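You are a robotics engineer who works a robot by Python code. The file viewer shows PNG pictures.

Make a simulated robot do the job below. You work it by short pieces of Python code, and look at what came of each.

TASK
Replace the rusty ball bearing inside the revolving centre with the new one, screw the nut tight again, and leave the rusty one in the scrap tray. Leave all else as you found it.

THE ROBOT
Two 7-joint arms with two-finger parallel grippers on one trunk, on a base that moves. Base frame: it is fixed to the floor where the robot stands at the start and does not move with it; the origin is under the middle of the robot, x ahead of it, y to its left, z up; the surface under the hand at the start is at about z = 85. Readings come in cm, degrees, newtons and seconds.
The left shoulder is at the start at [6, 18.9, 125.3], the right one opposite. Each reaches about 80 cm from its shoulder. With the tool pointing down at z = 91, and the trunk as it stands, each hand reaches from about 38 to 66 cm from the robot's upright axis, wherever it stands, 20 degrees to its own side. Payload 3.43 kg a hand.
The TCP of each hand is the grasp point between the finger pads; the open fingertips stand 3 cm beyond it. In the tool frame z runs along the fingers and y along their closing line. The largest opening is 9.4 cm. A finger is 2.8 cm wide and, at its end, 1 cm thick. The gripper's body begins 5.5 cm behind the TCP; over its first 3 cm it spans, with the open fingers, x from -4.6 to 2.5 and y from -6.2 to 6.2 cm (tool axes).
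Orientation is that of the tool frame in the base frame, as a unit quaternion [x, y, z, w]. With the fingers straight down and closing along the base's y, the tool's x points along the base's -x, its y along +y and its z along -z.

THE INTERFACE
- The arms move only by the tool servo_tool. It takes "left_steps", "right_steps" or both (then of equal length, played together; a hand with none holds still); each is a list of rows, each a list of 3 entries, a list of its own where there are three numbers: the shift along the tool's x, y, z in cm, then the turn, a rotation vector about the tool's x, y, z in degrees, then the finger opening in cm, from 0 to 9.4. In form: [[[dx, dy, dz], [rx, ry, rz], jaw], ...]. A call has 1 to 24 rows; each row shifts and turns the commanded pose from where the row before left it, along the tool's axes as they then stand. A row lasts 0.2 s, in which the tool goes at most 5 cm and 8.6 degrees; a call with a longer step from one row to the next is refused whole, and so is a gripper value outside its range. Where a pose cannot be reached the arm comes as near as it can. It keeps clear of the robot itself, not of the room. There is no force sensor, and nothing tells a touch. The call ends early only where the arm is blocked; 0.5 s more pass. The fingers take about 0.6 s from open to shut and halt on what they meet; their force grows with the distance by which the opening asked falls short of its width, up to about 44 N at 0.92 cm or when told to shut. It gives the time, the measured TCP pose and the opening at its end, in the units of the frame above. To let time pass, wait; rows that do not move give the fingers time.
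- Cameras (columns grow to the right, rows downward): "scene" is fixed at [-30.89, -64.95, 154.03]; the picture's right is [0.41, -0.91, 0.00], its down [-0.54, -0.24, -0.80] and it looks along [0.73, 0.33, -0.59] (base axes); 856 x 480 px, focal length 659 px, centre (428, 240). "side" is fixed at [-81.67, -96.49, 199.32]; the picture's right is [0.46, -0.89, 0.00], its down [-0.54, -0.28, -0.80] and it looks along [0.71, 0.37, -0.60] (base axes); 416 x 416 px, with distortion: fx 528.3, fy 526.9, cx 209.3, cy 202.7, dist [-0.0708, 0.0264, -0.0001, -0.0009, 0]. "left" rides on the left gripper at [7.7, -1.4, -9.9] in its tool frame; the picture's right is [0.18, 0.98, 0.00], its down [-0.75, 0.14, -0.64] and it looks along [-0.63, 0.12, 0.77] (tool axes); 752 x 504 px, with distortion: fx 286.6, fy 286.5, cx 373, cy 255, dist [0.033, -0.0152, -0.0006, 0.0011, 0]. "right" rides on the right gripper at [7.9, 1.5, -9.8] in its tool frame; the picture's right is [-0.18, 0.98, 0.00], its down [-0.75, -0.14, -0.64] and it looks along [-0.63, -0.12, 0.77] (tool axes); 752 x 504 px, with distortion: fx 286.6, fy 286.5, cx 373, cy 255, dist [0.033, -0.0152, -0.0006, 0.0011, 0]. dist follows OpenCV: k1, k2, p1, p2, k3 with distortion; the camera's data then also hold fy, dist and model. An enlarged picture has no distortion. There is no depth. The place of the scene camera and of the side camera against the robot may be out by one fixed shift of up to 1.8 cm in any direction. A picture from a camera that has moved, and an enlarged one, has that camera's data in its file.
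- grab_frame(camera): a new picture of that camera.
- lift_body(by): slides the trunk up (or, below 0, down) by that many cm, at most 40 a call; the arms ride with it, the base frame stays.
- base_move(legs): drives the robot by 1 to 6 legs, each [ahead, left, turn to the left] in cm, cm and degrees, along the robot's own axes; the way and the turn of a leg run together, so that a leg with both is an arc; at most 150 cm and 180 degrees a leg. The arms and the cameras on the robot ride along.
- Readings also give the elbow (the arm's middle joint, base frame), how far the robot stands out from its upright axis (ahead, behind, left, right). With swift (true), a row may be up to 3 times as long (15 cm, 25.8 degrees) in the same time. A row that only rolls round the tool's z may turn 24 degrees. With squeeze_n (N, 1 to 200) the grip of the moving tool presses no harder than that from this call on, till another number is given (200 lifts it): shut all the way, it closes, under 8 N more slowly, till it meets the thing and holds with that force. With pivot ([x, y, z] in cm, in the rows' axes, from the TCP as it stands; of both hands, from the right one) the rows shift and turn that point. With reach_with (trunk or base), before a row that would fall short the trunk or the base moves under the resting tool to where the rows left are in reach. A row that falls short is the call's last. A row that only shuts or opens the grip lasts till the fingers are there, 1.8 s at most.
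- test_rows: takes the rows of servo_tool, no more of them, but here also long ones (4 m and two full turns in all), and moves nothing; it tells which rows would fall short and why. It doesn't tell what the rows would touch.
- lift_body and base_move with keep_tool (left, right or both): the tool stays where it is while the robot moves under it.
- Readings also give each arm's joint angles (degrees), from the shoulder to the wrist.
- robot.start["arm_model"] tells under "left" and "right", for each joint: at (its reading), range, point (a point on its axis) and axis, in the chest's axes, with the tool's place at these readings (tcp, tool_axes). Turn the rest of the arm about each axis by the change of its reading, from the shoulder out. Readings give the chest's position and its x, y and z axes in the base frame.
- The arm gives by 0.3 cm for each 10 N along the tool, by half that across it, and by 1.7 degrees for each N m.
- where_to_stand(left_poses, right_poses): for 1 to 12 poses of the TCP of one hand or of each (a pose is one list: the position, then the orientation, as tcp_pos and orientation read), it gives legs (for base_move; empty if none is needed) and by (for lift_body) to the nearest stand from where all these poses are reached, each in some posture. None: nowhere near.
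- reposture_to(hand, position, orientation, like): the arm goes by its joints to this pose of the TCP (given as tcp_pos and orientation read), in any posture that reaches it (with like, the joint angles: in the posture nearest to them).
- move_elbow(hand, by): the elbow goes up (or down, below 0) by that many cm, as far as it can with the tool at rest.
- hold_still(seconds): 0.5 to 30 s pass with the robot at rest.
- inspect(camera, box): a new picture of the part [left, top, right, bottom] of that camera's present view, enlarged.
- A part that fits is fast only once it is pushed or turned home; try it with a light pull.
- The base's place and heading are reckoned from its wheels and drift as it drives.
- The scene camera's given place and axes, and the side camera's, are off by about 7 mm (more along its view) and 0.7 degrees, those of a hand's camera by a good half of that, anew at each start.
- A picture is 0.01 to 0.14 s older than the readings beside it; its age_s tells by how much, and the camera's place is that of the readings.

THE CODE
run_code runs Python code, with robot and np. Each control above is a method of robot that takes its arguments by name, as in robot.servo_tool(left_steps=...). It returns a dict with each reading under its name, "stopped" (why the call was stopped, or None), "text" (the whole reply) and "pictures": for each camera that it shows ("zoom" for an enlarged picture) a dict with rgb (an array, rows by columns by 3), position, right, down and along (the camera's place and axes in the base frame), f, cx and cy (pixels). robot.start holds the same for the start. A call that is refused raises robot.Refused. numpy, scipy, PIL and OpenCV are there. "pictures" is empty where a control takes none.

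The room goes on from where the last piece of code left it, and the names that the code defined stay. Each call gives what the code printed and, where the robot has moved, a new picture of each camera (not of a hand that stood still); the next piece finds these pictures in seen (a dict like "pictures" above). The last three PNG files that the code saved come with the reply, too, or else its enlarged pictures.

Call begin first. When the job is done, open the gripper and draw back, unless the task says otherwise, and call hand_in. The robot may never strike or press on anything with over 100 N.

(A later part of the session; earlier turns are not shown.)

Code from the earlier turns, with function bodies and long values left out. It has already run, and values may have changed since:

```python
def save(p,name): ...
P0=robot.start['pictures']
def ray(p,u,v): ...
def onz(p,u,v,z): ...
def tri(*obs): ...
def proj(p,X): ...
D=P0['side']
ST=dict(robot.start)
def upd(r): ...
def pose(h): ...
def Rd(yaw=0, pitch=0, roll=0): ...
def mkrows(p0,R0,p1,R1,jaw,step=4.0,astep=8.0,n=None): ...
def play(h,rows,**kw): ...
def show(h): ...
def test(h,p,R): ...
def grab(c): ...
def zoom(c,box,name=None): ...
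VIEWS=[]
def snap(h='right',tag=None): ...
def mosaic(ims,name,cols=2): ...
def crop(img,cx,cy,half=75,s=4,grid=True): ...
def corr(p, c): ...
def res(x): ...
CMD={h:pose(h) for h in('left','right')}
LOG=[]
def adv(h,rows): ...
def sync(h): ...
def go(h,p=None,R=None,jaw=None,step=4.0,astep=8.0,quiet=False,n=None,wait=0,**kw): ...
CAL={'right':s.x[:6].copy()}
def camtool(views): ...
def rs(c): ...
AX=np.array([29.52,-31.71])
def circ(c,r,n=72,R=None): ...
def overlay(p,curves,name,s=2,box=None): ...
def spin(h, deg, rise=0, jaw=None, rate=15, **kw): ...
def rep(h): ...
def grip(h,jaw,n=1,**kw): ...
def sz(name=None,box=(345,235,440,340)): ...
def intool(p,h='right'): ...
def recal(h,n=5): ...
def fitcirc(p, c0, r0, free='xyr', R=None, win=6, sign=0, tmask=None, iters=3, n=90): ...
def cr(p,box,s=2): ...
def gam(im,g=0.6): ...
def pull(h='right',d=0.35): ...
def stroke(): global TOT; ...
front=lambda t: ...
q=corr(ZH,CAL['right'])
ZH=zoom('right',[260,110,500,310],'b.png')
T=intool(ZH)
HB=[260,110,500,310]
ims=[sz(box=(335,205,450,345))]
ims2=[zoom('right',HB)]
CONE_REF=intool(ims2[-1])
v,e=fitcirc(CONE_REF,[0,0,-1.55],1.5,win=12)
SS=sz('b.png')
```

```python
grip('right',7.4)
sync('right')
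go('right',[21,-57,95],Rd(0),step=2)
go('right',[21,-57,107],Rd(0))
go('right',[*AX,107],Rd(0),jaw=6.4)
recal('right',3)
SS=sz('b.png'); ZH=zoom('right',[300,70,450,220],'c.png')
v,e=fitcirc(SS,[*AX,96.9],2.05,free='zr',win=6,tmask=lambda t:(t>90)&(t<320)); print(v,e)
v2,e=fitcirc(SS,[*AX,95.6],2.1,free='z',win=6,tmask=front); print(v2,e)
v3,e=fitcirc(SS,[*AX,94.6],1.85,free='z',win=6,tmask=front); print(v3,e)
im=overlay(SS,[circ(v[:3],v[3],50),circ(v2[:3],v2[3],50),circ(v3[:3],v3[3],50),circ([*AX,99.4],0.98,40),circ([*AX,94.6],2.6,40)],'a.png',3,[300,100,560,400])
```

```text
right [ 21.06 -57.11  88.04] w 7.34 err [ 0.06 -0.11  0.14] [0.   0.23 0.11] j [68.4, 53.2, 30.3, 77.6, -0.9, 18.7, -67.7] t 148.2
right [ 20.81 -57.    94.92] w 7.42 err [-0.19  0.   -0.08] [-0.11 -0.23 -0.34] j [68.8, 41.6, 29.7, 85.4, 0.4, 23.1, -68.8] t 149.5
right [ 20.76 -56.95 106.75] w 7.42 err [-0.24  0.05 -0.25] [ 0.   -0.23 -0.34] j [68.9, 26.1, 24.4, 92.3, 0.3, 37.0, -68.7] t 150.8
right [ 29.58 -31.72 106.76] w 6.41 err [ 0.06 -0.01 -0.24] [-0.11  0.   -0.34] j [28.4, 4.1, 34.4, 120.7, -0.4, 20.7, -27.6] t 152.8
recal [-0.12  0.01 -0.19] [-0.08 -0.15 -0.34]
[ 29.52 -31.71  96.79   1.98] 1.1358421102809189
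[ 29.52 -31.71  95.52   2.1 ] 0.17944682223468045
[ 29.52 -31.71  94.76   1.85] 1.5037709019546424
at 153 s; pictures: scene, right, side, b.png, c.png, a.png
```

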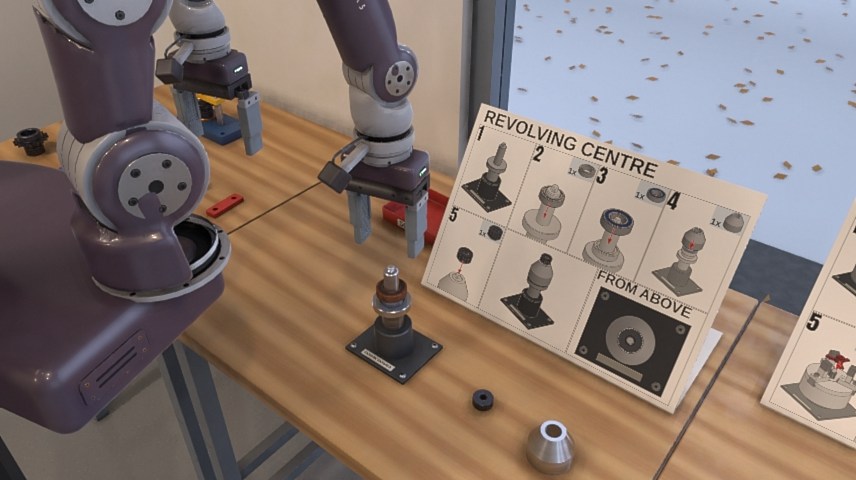

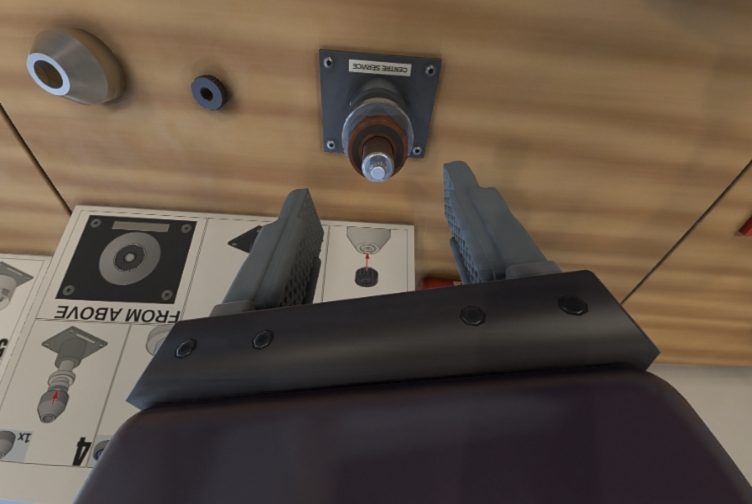

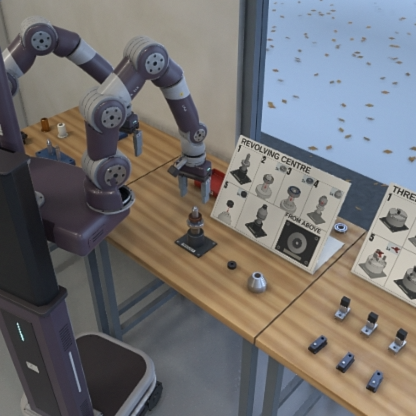

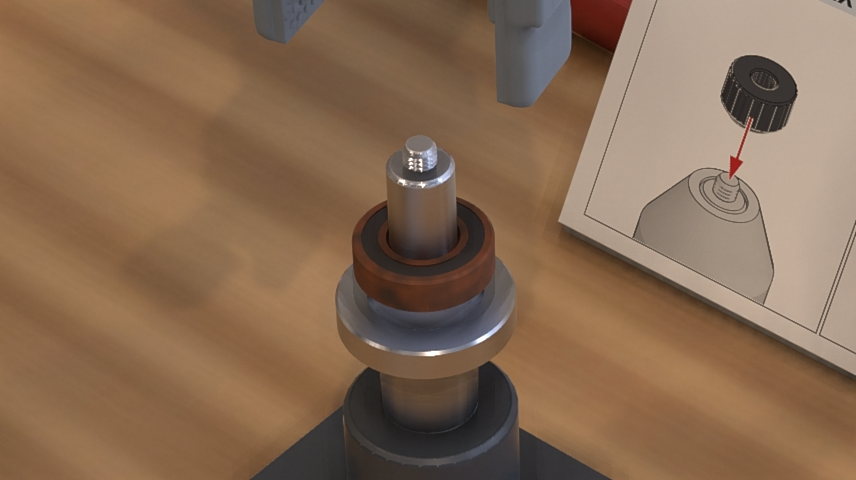

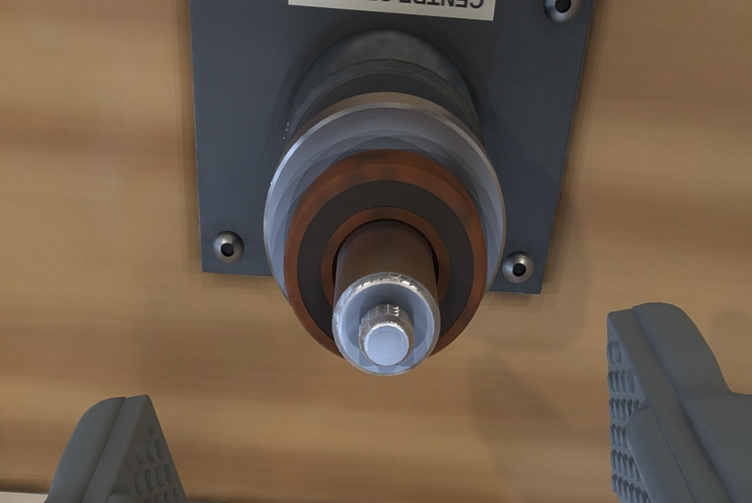

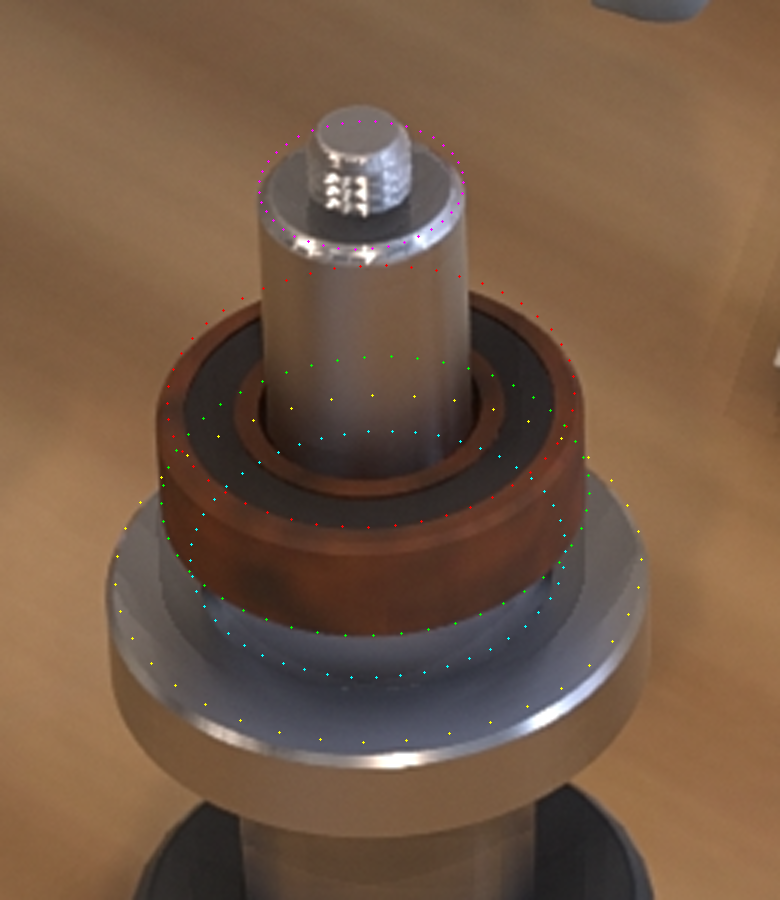

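```python
RUSTY_SS=SS; RUSTY_ZH=ZH
go('right',[*AX,102],Rd(0),step=3)
go('right',[*AX,98.0],Rd(0),step=1.5)
ZH=zoom('right',HB); T=intool(ZH); v,e=fitcirc(T,[0,0,98-96.65],1.75,win=12,sign=1,tmask=lambda t:(t<110)|(t>250)); print(v,e)
overlay(T,[circ(v[:3],v[3]),circ([0,0,98-99.35],0.85),circ([0,0,98-100.1],0.4)],'a.png',1)
```

```text
right [ 29.75 -31.63 101.97] w 6.41 err [ 0.23  0.08 -0.03] [-0.11  0.11  0.11] j [28.3, 11.4, 39.3, 116.9, -0.2, 12.3, -28.2] t 153.7
right [ 29.67 -31.67  98.1 ] w 6.41 err [0.15 0.04 0.1 ] [0.   0.23 0.11] j [28.2, 17.8, 42.9, 113.0, -0.4, 6.3, -27.9] t 154.6
[ 0.13 -0.04  1.35  1.82] 0.15122309200341955
at 155 s; pictures: scene, right, side, a.png
```

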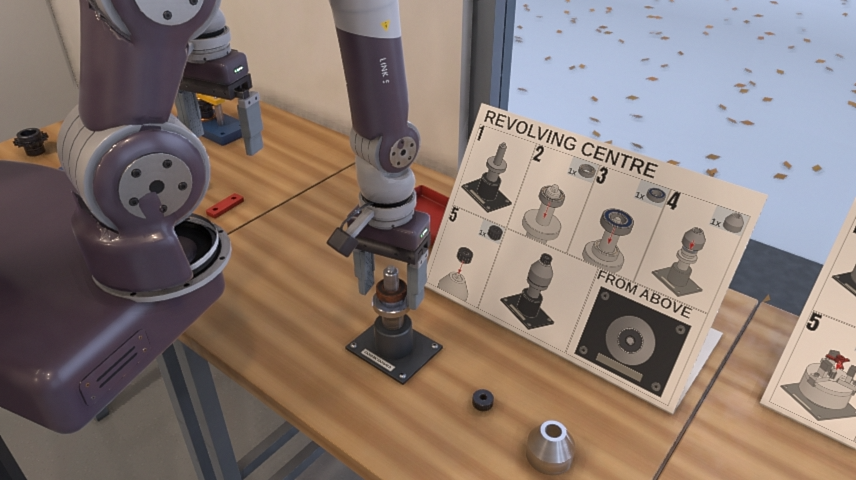

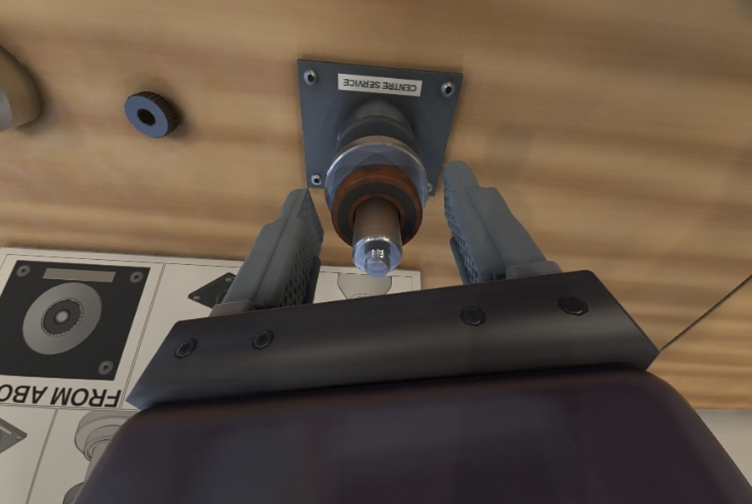

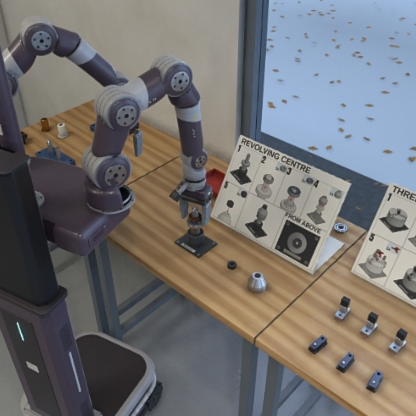

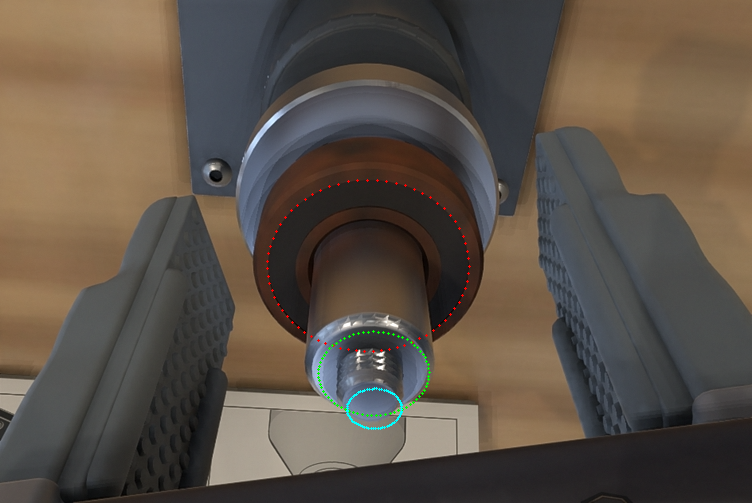

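```python
recal('right',2)
go('right',[*AX,97.95],Rd(0))
grip('right',0,squeeze_n=25)
SB=(335,205,450,345)
ims=[sz(box=SB)];ims2=[zoom('right',HB)]
for d in (0.8,2.0,1.6,1.6):
    go('right',CMD['right'][0]+[0,0,d],step=0.4)
    ims.append(sz(box=SB));ims2.append(zoom('right',HB))
    if ST['right_gripper_width']<3.7 or abs(LOG[-1][1][2])>0.4: break
RUSTY_SEQ=ims2
mosaic([gam(cr(x,[200,20,560,500],1)) for x in ims2]+[gam(cr(x,[250,0,610,480],1)) for x in ims],'a.png',len(ims))
```

```text
recal [0.19 0.06 0.03] [-0.06  0.17  0.11]
right [ 29.5  -31.76  97.89] w 6.41 err [-0.02 -0.05 -0.06] [-0.11  0.    0.11] j [28.5, 17.9, 43.1, 113.1, -0.3, 5.9, -28.3] t 155.0
right [ 29.5  -31.77  97.92] w 4.0 err [-0.02 -0.06 -0.03] [ 0.11 -0.23  0.11] j [28.8, 18.1, 42.5, 113.7, 1.6, 5.5, -30.5] t 156.4
right [ 29.63 -31.64  98.68] w 4.0 err [ 0.11  0.07 -0.07] [-0.   -0.34  0.11] j [28.8, 16.8, 41.9, 114.5, 1.5, 6.4, -30.4] t 157.1
right [ 29.56 -31.84 100.74] w 4.0 err [ 0.04 -0.13 -0.01] [ 0.11 -0.34  0.11] j [28.8, 13.5, 40.0, 116.6, 1.2, 9.6, -30.0] t 158.5
right [ 29.49 -31.73 102.36] w 4.0 err [-0.03 -0.02  0.01] [-0.   -0.23  0.11] j [28.7, 10.9, 38.5, 118.2, 0.6, 12.2, -29.4] t 159.8
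right [ 29.44 -31.74 103.92] w 4.0 err [-0.08 -0.03 -0.03] [ 0.11 -0.23  0.11] j [29.0, 8.5, 36.8, 119.3, 0.6, 15.1, -29.7] t 161.0
at 161 s; pictures: scene, right, side, a.png
```

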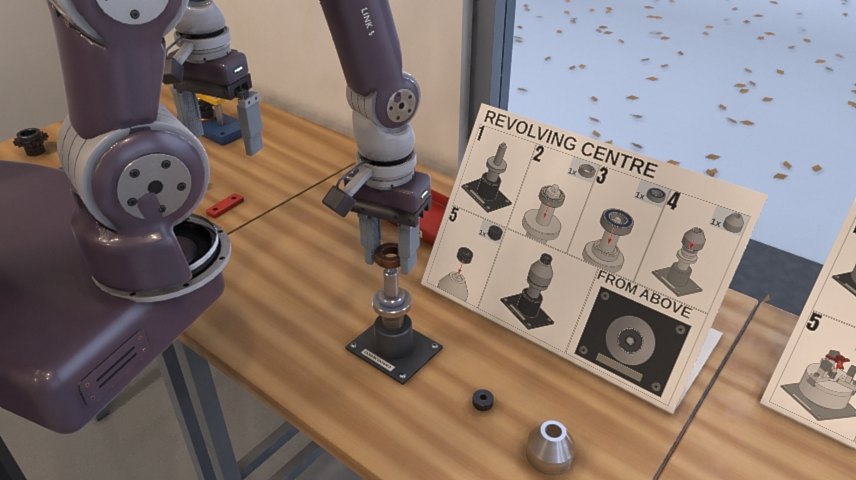

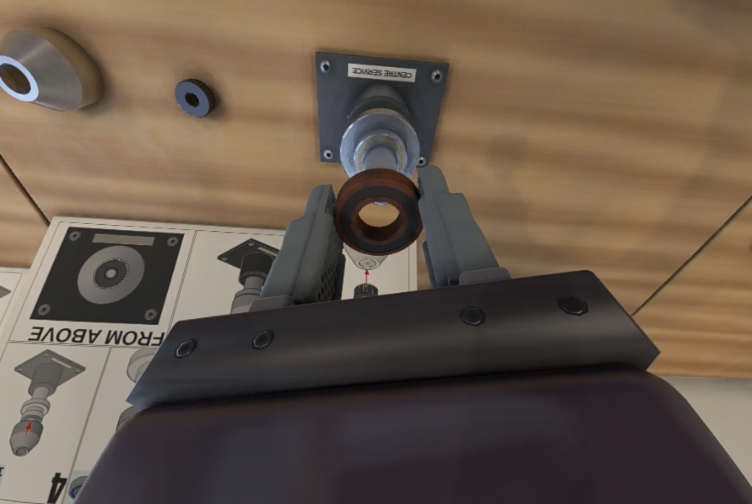

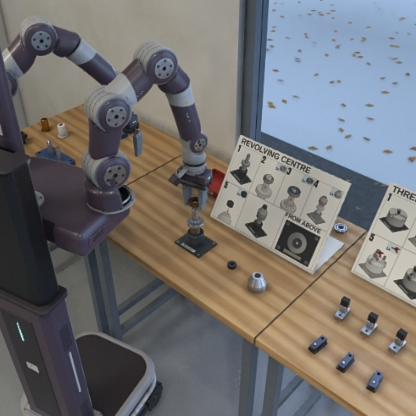

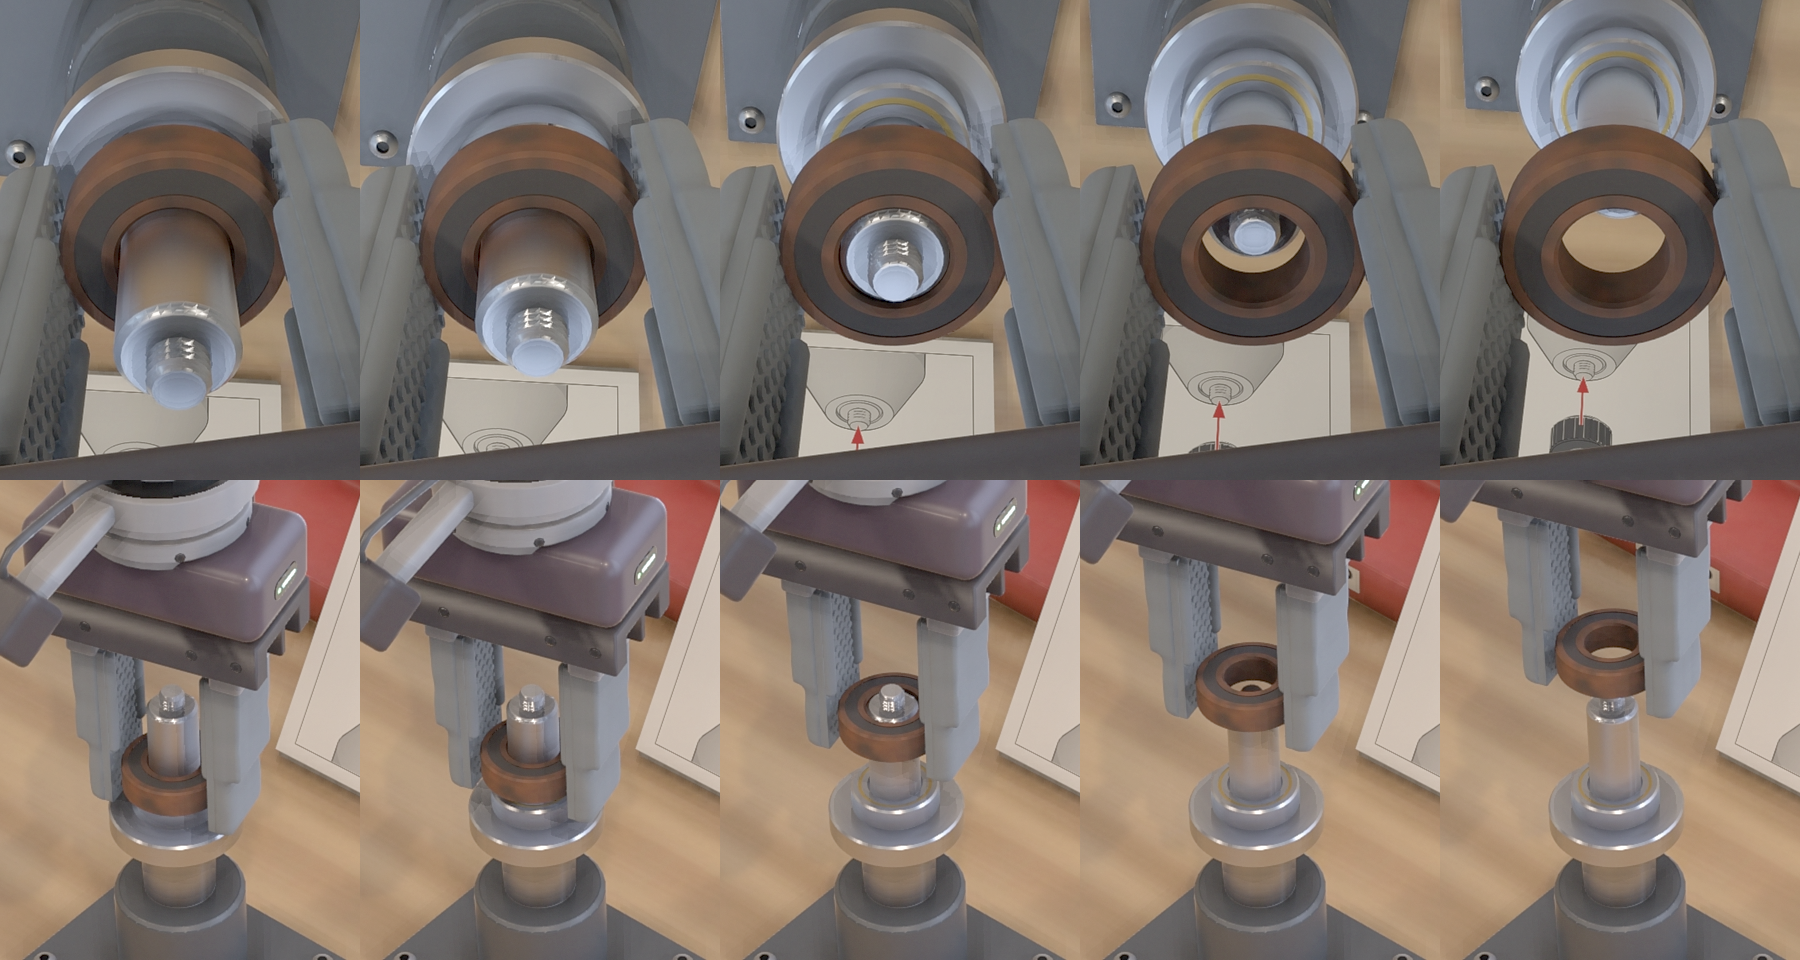

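```python
go('right',[*AX,108],Rd(0),step=2)
sync('left'); test('left',[30,15,118],Rd(0))
go('left',[30,15,118],Rd(0))
v1=corr(VIEWS[1],CAL['right']); v4=corr(VIEWS[4],CAL['right']); Sc=corr(P0['scene'],CAL['scene'])
print('tray',onz(v1,600,135,87),onz(v1,645,191,87),onz(v1,745,17,87),onz(v4,85,165,87),onz(Sc,383,208,87),onz(Sc,421,185,87))
print(tri((v4,85,166),(Sc,383,208)))
print('board bl',tri((v1,524,114),(v4,221,81),(Sc,422,284)))
go('right',[38,-22,108],Rd(-13.5),step=3)
```

```text
right [ 29.51 -31.78 108.  ] w 4.0 err [-0.01 -0.07  0.  ] [ 0.11 -0.23  0.11] j [28.8, 2.8, 32.3, 121.7, 0.4, 22.9, -29.3] t 162.1
every row is in reach
left [ 29.91  14.91 117.96] w 9.42 err [-0.09 -0.09 -0.04] [0.11 0.   0.  ] j [-9.2, -11.9, 24.4, 125.7, -0.1, 41.9, 9.2] t 164.4
tray [ 52.65 -28.85  87.  ] [ 63.57 -32.48  87.  ] [ 57.   -16.19  87.  ] [ 58.38 -15.48  87.  ] [ 59.12 -14.93  87.  ] [ 69.32 -17.99  87.  ]
(array([ 57.73, -15.82,  87.93]), [0.17, 0.17])
board bl (array([ 43.71, -29.74,  85.67]), [0.21, 0.13, 0.09])
right [ 38.01 -22.04 108.05] w 4.0 err [ 0.01 -0.04  0.05] [ 0.09 -0.24 -0.05] j [5.7, 9.5, 32.4, 109.3, 0.1, 28.5, 7.7] t 166.4
at 166 s; pictures: scene, right, left, side
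```

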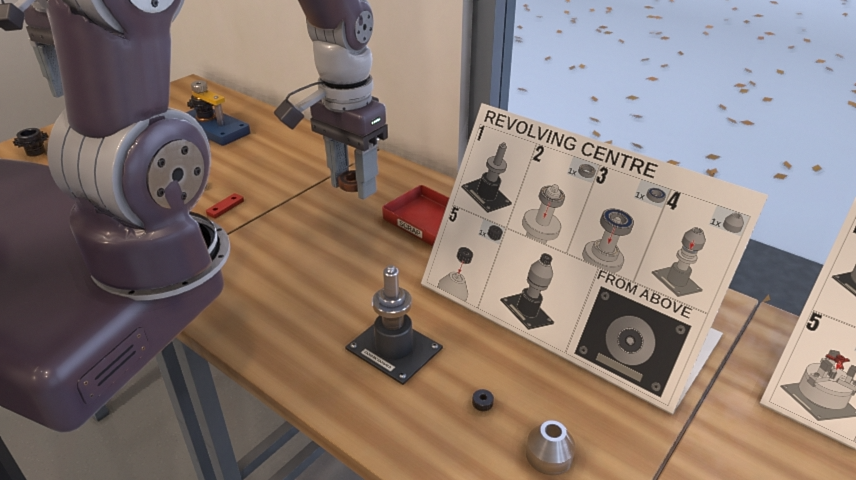

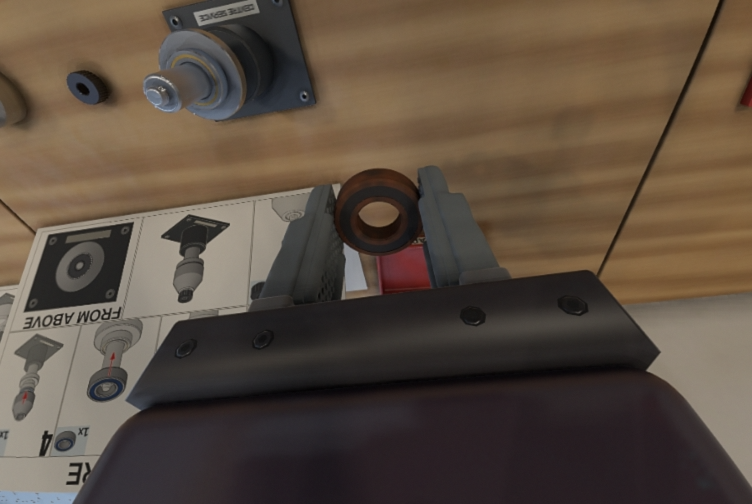

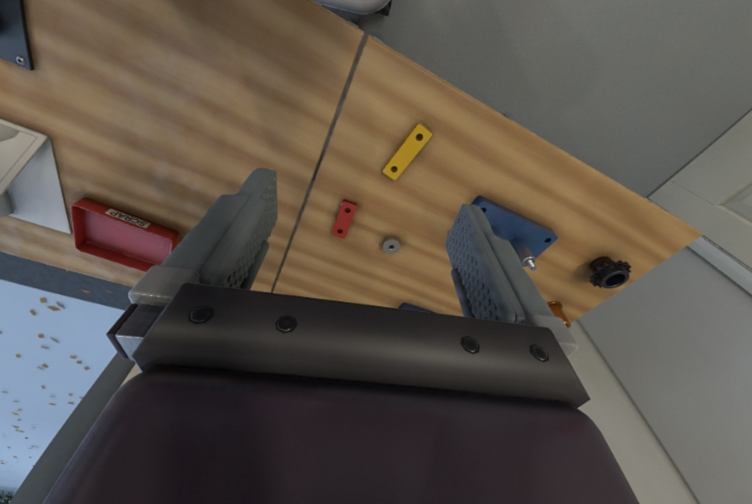

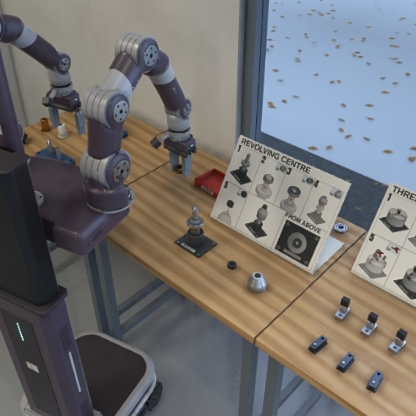

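```python
test('right',[60,-21.5,88.6],Rd(-18))
test('right',[60,-21.5,100],Rd(-18))
go('right',[50,-20,104],Rd(-18),step=3)
go('right',[60,-21,98],Rd(-18),step=3)
zoom('scene',[360,130,500,260],'a.png')
```

```text
every row is in reach
every row is in reach
right [ 49.91 -20.14 104.04] w 4.0 err [-0.09 -0.14  0.04] [ 0.15 -0.49  0.05] j [1.7, 33.7, 25.5, 82.7, 0.2, 37.6, 16.1] t 168.0
right [ 59.84 -21.12  98.24] w 4.0 err [-0.16 -0.12  0.24] [ 0.04 -0.47  0.05] j [2.4, 62.8, 13.6, 52.5, 0.2, 50.5, 15.5] t 169.4
at 169 s; pictures: scene, right, side, a.png
```

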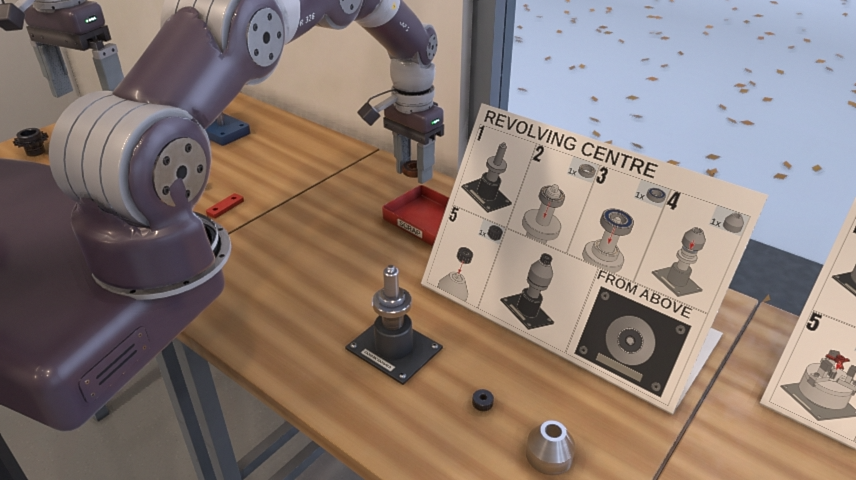

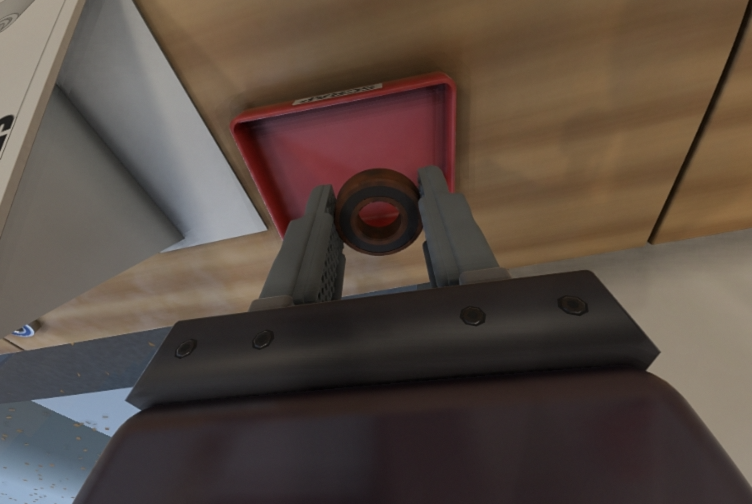

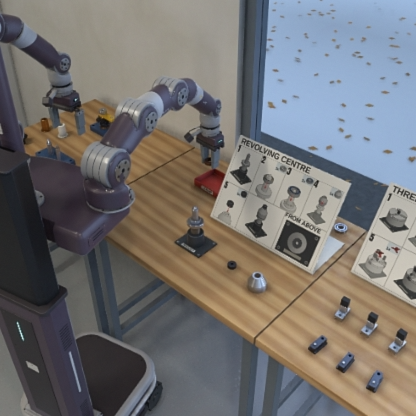

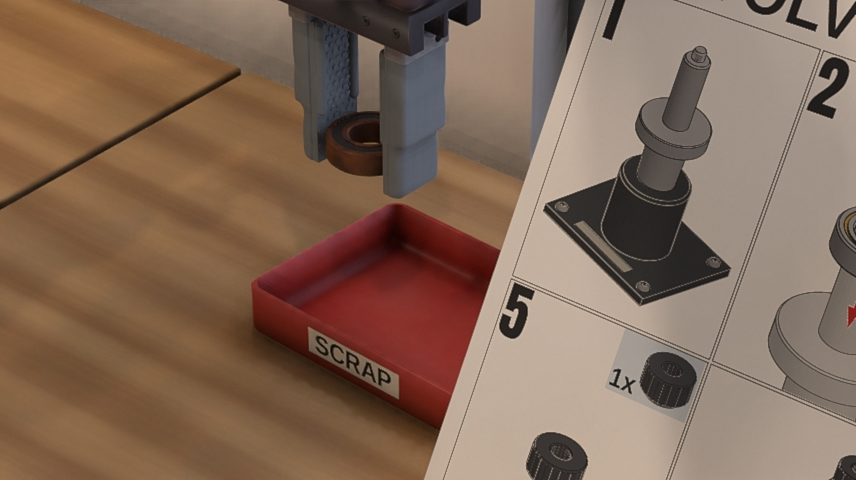

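```python
VT=corr(seen['right'],CAL['right'])
print(tri((VT,455,77),(v4,85,166),(Sc,383,208)))
print(tri((VT,231,123),(v1,600,135)))
print(tri((VT,267,231),(corr(grab('left'),np.zeros(6)),70,233)), onz(VT,267,231,85.2))
print('bearing',onz(VT,22,330,86.2), tri((VT,22,330),(D,340,227)))
print(onz(VT,455,77,87.6),onz(VT,231,123,87.6))
```

```text
(array([ 58.69, -15.01,  86.99]), [0.23, 0.29, 0.27])
(array([ 53.69, -29.17,  86.05]), [0.33, 0.33])
(array([ 62.29, -34.35,  85.58]), [0.19, 0.19]) [ 62.53 -34.43  85.2 ]
bearing [ 58.84 -70.87  86.2 ] (array([ 59.17, -72.61,  85.69]), [0.24, 0.24])
[ 58.47 -14.88  87.6 ] [ 53.81 -28.67  87.6 ]
at 169 s; pictures: none, as the robot has not moved
```

```python
recal('right',2)
test('right',[61,-22.5,88.5],Rd(-19))
go('right',[61,-22.5,92],Rd(-19),step=2)
go('right',[61,-22.5,89.0],Rd(-19),step=1)
for z in (88.7,88.45):
    go('right',[61,-22.5,z],Rd(-19))
    if ST['right_tcp_pos'][2]-z>0.2: break
zoom('scene',[360,130,500,260],'a.png')
grip('right',4.5); grip('right',5.4)
zoom('right',HB,'b.png')
go('right',[60,-21.5,97],Rd(-19),step=2)
zoom('scene',[360,130,500,260],'c.png')
```

```text
recal [-0.12 -0.13  0.14] [ 0.1  -0.48  0.05]
every row is in reach
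right [ 61.05 -22.53  91.81] w 4.0 err [ 0.05 -0.03 -0.19] [-0.06  0.36 -0.  ] j [3.7, 77.7, 9.2, 40.7, -0.1, 52.8, 15.3] t 170.8
right [ 61.08 -22.57  88.9 ] w 4.0 err [ 0.08 -0.07 -0.1 ] [-0.06  0.36 -0.  ] j [3.8, 84.0, 7.4, 36.1, -0.1, 52.8, 15.2] t 171.8
right [ 61.01 -22.52  88.71] w 4.0 err [ 0.01 -0.02  0.01] [-0.06  0.36 -0.  ] j [3.7, 84.5, 7.3, 35.8, -0.1, 52.8, 15.3] t 172.5
right [ 60.97 -22.73  88.35] w 4.0 err [-0.03 -0.23 -0.1 ] [-0.02  0.58  0.11] j [3.8, 85.2, 7.0, 35.3, -0.1, 53.0, 15.2] t 173.0
right [ 60.97 -22.48  88.44] w 4.54 err [-0.03  0.02 -0.01] [ 0.19  0.43 -0.  ] j [3.8, 85.3, 6.9, 35.1, 0.1, 52.9, 15.2] t 174.3
right [ 61.   -22.52  88.45] w 5.45 err [ 0.   -0.02  0.  ] [ 0.19  0.43 -0.  ] j [3.9, 85.3, 6.9, 35.1, 0.1, 53.0, 15.1] t 174.9
right [ 60.1  -21.55  96.92] w 5.45 err [ 0.1  -0.05 -0.08] [ 0.19  0.43 -0.  ] j [2.9, 66.0, 12.7, 49.6, 0.1, 51.9, 16.1] t 176.4
at 176 s; pictures: scene, right, side, a.png, b.png, c.png
```

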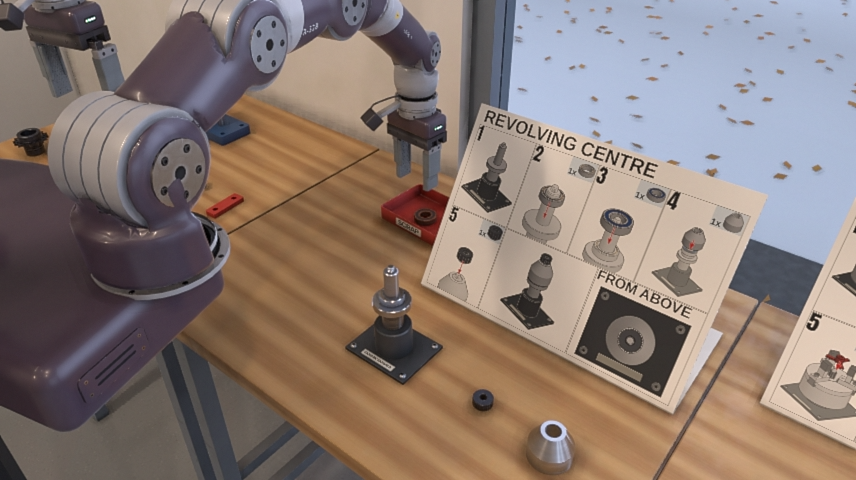

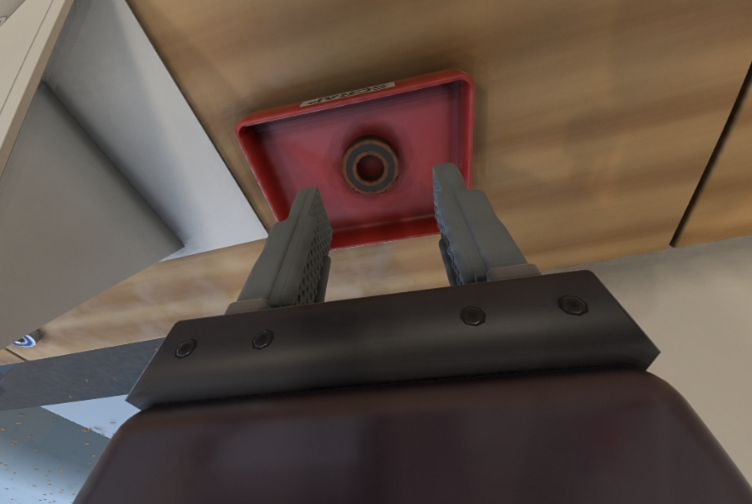

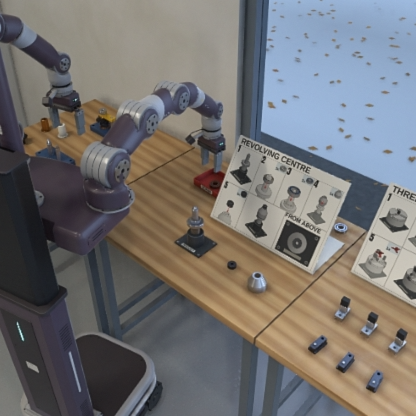

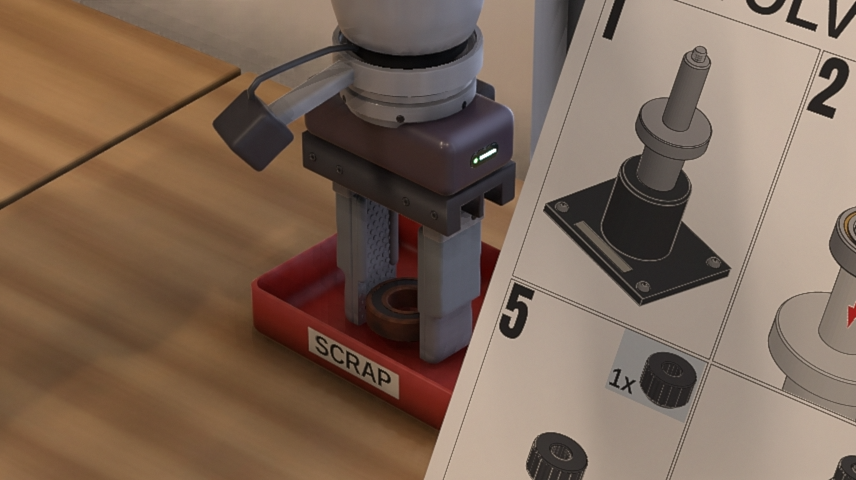

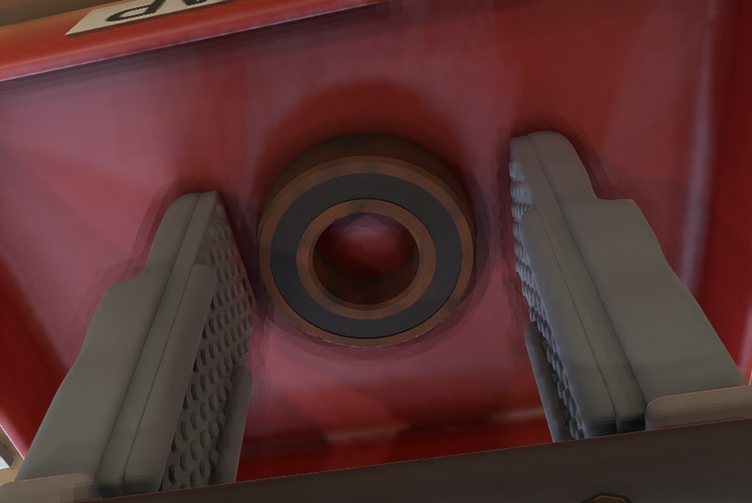

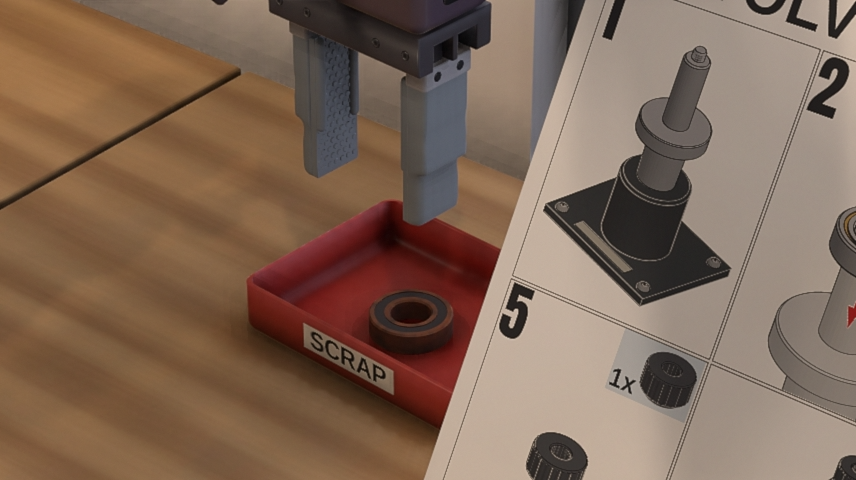

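```python
go('right',[48,-20,108],Rd(-10),step=3)
go('right',[28,-32,116],Rd(0),jaw=9.4)
test('right',[0,-52,116],Rd(55))
go('right',[15,-48,116],Rd(30))
go('right',[0,-52,116],Rd(55)); W1=corr(grab('right'),CAL['right'])
save(W1,'a.png')
go('right',[-8,-48,116],Rd(35)); W2=corr(grab('right'),CAL['right'])
ZD=zoom('side',[0,216,300,416],'b.png')
```

```text
right [ 48.15 -20.08 107.84] w 5.45 err [ 0.15 -0.08 -0.16] [ 0.13  0.22 -0.33] j [1.6, 26.4, 25.8, 86.7, 0.2, 41.3, 8.5] t 178.1
right [ 28.15 -32.01 116.03] w 9.38 err [ 0.15 -0.01  0.03] [0.11 0.23 0.11] j [30.6, -8.3, 26.5, 122.4, -0.2, 39.6, -30.5] t 180.6
every row is in reach
right [ 15.29 -48.14 116.33] w 9.38 err [ 0.29 -0.14  0.33] [-0.17  0.19  0.02] j [72.4, 1.2, 22.9, 114.4, -0.3, 41.3, -102.0] t 182.9
right [  0.09 -51.94 116.22] w 9.38 err [0.09 0.06 0.22] [-0.26 -0.    0.03] j [100.1, 6.2, 21.8, 108.4, 0.0, 43.3, -155.0] t 184.9
right [ -7.96 -47.8  116.38] w 9.38 err [0.04 0.2  0.38] [ 0.   0.  -0.2] j [115.8, 3.6, 22.5, 111.2, 0.1, 42.5, -150.6] t 186.0
at 186 s; pictures: scene, right, side, a.png, b.png
```

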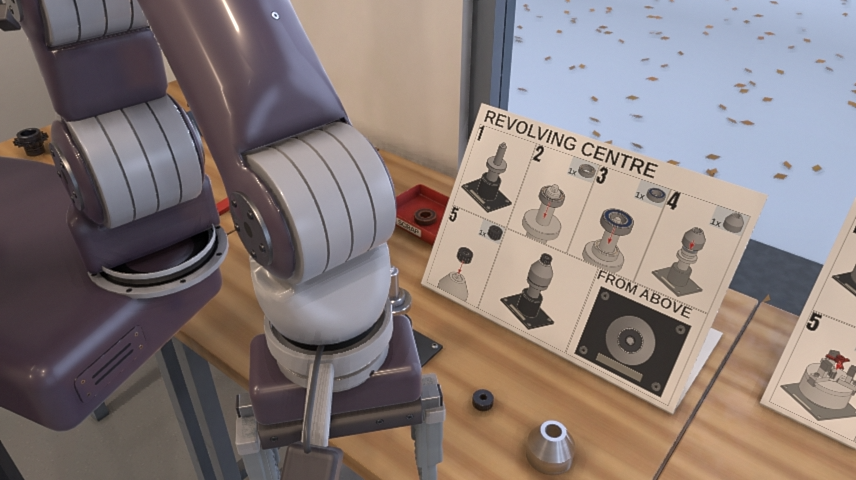

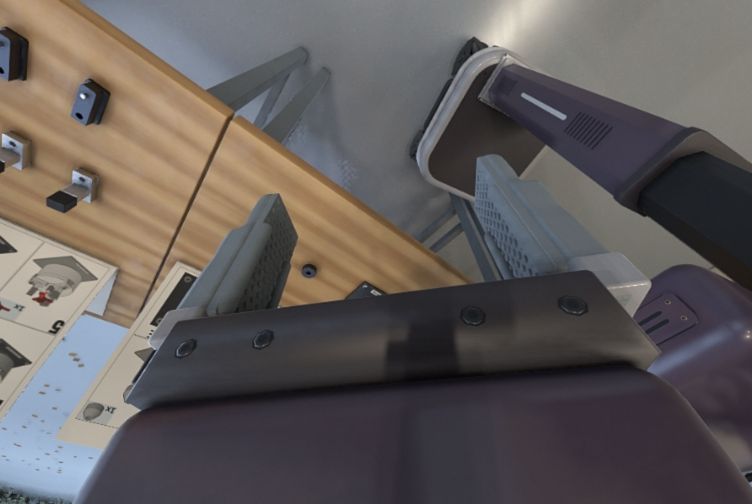

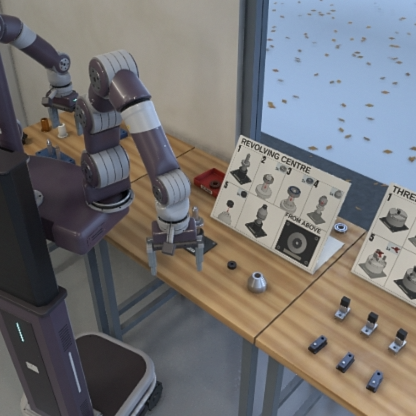

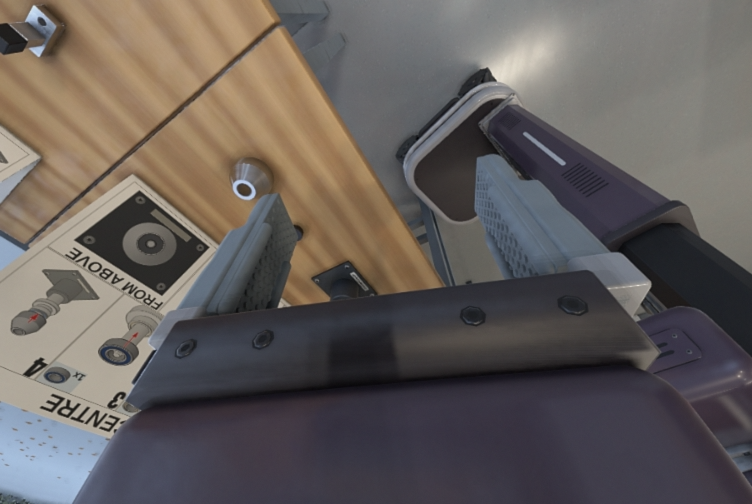

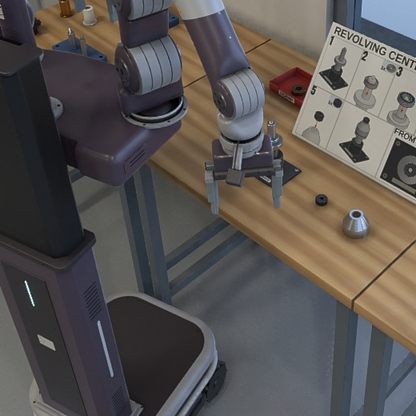

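```python
th=np.radians(15); U=np.array([np.cos(th),-np.sin(th)]); Vv=np.array([np.sin(th),np.cos(th)])
def uv(p): return np.array([p[:2]@U,p[:2]@Vv,*p[2:]])
def xy(u,v): return U*u+Vv*v
# side-camera correction from known points
sp=[([*AX,100.1],(195,206)),([21,-57,89.6],(257,276)),([25,-47,86.3],(231.5,264)),([43.71,-29.74,85.67],(211,215))]
print([proj(D,a)[0] for a,b in sp])
for n,o in dict(coltop_front=[(W2,613,199),(W1,606,251),(ZD,95,236)],coltop_back=[(W2,698,129),(W1,683,203),(ZD,55,265)],
  colbot_front=[(W2,479,97),(W1,479,124),(ZD,131,412)],base_fr=[(W2,421,165),(W1,406,169),(ZD,216,345)],wheel_f=[(W2,412,155),(W1,398,156),(ZD,224,375)],
  chest_corner=[(W2,672,268),(W1,672,309),(ZD,118,183)]).items(): print(n,tri(*o))
print('legR',uv(onz(W2,329,72,0)),uv(onz(W1,343,37,0)),uv(onz(W2,305,50,0)),uv(onz(W1,327,5,0)))
print('edge',uv(onz(W2,235,112,85)),uv(onz(W1,281,22,85)),uv(onz(W1,440,285,85)))
print('legL',uv(onz(ZD,166,312,0)),uv(onz(ZD,146,300,0)))
for n,p in dict(bearing=[59,-72,86],top=[48.3,-74.8,110.9]).items(): print(n,uv(np.array(p)))
print('board top right',uv(tri((Sc,767,194),(D,349,184),(corr(VIEWS[0],CAL['right']),22,454))[0]))
print('board top left',uv(tri((Sc,482,103),(D,240,135))[0]))
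print('board2 bl',uv(onz(Sc,761,403,85.5)))
print('win',uv(tri((Sc,504,100),(D,254,138))[0]), uv(onz(VT,500,268,85)), uv(onz(VT,650,243,85)))
```

```text
[array([189.51, 207.22]), array([251.95, 276.  ]), array([226.86, 264.72]), array([205.6 , 216.42])]
coltop_front (array([ -9.54, -13.82,  91.55]), [0.34, 0.92, 0.59])
coltop_back (array([-19.66, -12.62,  90.94]), [0.28, 0.35, 0.46])
colbot_front (array([ -8.74, -11.32,  21.59]), [0.32, 0.08, 0.37])
base_fr (array([ 18.95, -18.11,  21.37]), [1.0, 0.73, 1.6])
wheel_f (array([ 22.54, -17.34,   0.97]), [0.71, 0.83, 1.54])
chest_corner (array([ -9.08, -22.41, 108.43]), [0.52, 0.34, 0.24])
legR [ 23.21 -55.46   0.  ] [ 22.91 -56.45   0.  ] [ 23.05 -65.72   0.  ] [ 22.66 -65.97   0.  ]
edge [ 18.49 -60.96  85.  ] [ 19.3  -61.03  85.  ] [ 20.29 -13.42  85.  ]
legL [30.48 19.9   0.  ] [29.06 28.82 -0.  ]
bearing [ 75.62 -54.28  86.  ]
top [ 66.01 -59.75 110.9 ]
board top right [ 65.55 -59.32 111.2 ]
board top left [ 71.22 -13.5  107.75]
board2 bl [ 58.82 -67.27  85.5 ]
win [ 72.38 -17.84 108.46] [80.05  4.93 85.  ] [80.12 19.13 85.  ]
at 186 s; pictures: none, as the robot has not moved
```

```python
go('right',[12,-48,116],Rd(20))
go('right',[26,-36,116],Rd(0))
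r=upd(robot.lift_body(by=12)); print(r['text'])
r=upd(robot.base_move(legs=[[-7,0,0],[0,0,-14.7],[0,-23.5,0]])); print(r['text'])
sync('left');sync('right')
ZD=zoom('side',[0,216,300,416],'b.png')
```

```text
right [ 12.17 -48.01 116.13] w 9.38 err [ 0.17 -0.01  0.13] [-0.1   0.56 -0.19] j [77.4, -0.3, 23.5, 116.2, -1.0, 40.6, -96.4] t 187.7
right [ 26.17 -35.93 116.04] w 9.38 err [0.17 0.07 0.04] [-0.34  0.46  0.  ] j [39.8, -6.5, 24.1, 122.5, -1.0, 39.9, -39.1] t 189.2
time_s: 191.1
left_tcp_pos: [29.73, 15.1, 130.2]
left_orientation: [0.0, 1.0, 0.001, 0.0]
left_gripper_width: 9.42
left_joint angles: [-9.1, -16.7, 29.3, 121.8, -0.1, 45.7, 9.1]
left_elbow: [8.12, 18.64, 167.01]
right_tcp_pos: [26.01, -35.94, 127.95]
right_orientation: [-0.001, 1.0, -0.003, -0.003]
right_gripper_width: 9.38
right_joint angles: [39.9, -3.9, 19.6, 125.3, -0.8, 39.2, -39.5]
right_elbow: [10.95, -23.09, 167.25]
trunk travel left (down, up): [-94.5, 4.5]
robot x, y, heading: [0.05, -0.26, -0.3]
stands out: [34.5, 23.0, 26.3, 42.1]
chest position: [0.02, -0.15, 137.06]
chest axes: [[1.0, 0.0, -0.0004], [0.0, 1.0, 0.0005], [0.0004, -0.0005, 1.0]]
time_s: 194.9
left_tcp_pos: [19.59, -16.26, 130.21]
left_orientation: [0.128, 0.992, 0.001, 0.0]
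left_gripper_width: 9.42
left_joint angles: [-9.1, -16.6, 29.2, 121.7, -0.1, 45.7, 9.2]
left_elbow: [-0.12, -7.25, 167.39]
right_tcp_pos: [3.08, -64.46, 127.97]
right_orientation: [0.128, 0.992, 0.002, -0.004]
right_gripper_width: 9.38
right_joint angles: [40.0, -3.9, 19.4, 125.1, -0.5, 39.6, -39.7]
right_elbow: [-8.21, -47.81, 167.4]
trunk travel left (down, up): [-94.4, 4.6]
robot x, y, heading: [-12.94, -22.77, -14.8]
stands out: [34.6, 26.1, 26.2, 42.3]
chest position: [-13.12, -23.28, 137.22]
chest axes: [[0.9671, -0.2542, -0.0004], [0.2542, 0.9671, 0.0019], [-0.0001, -0.0019, 1.0]]
at 195 s; pictures: scene, right, left, side, b.png
```

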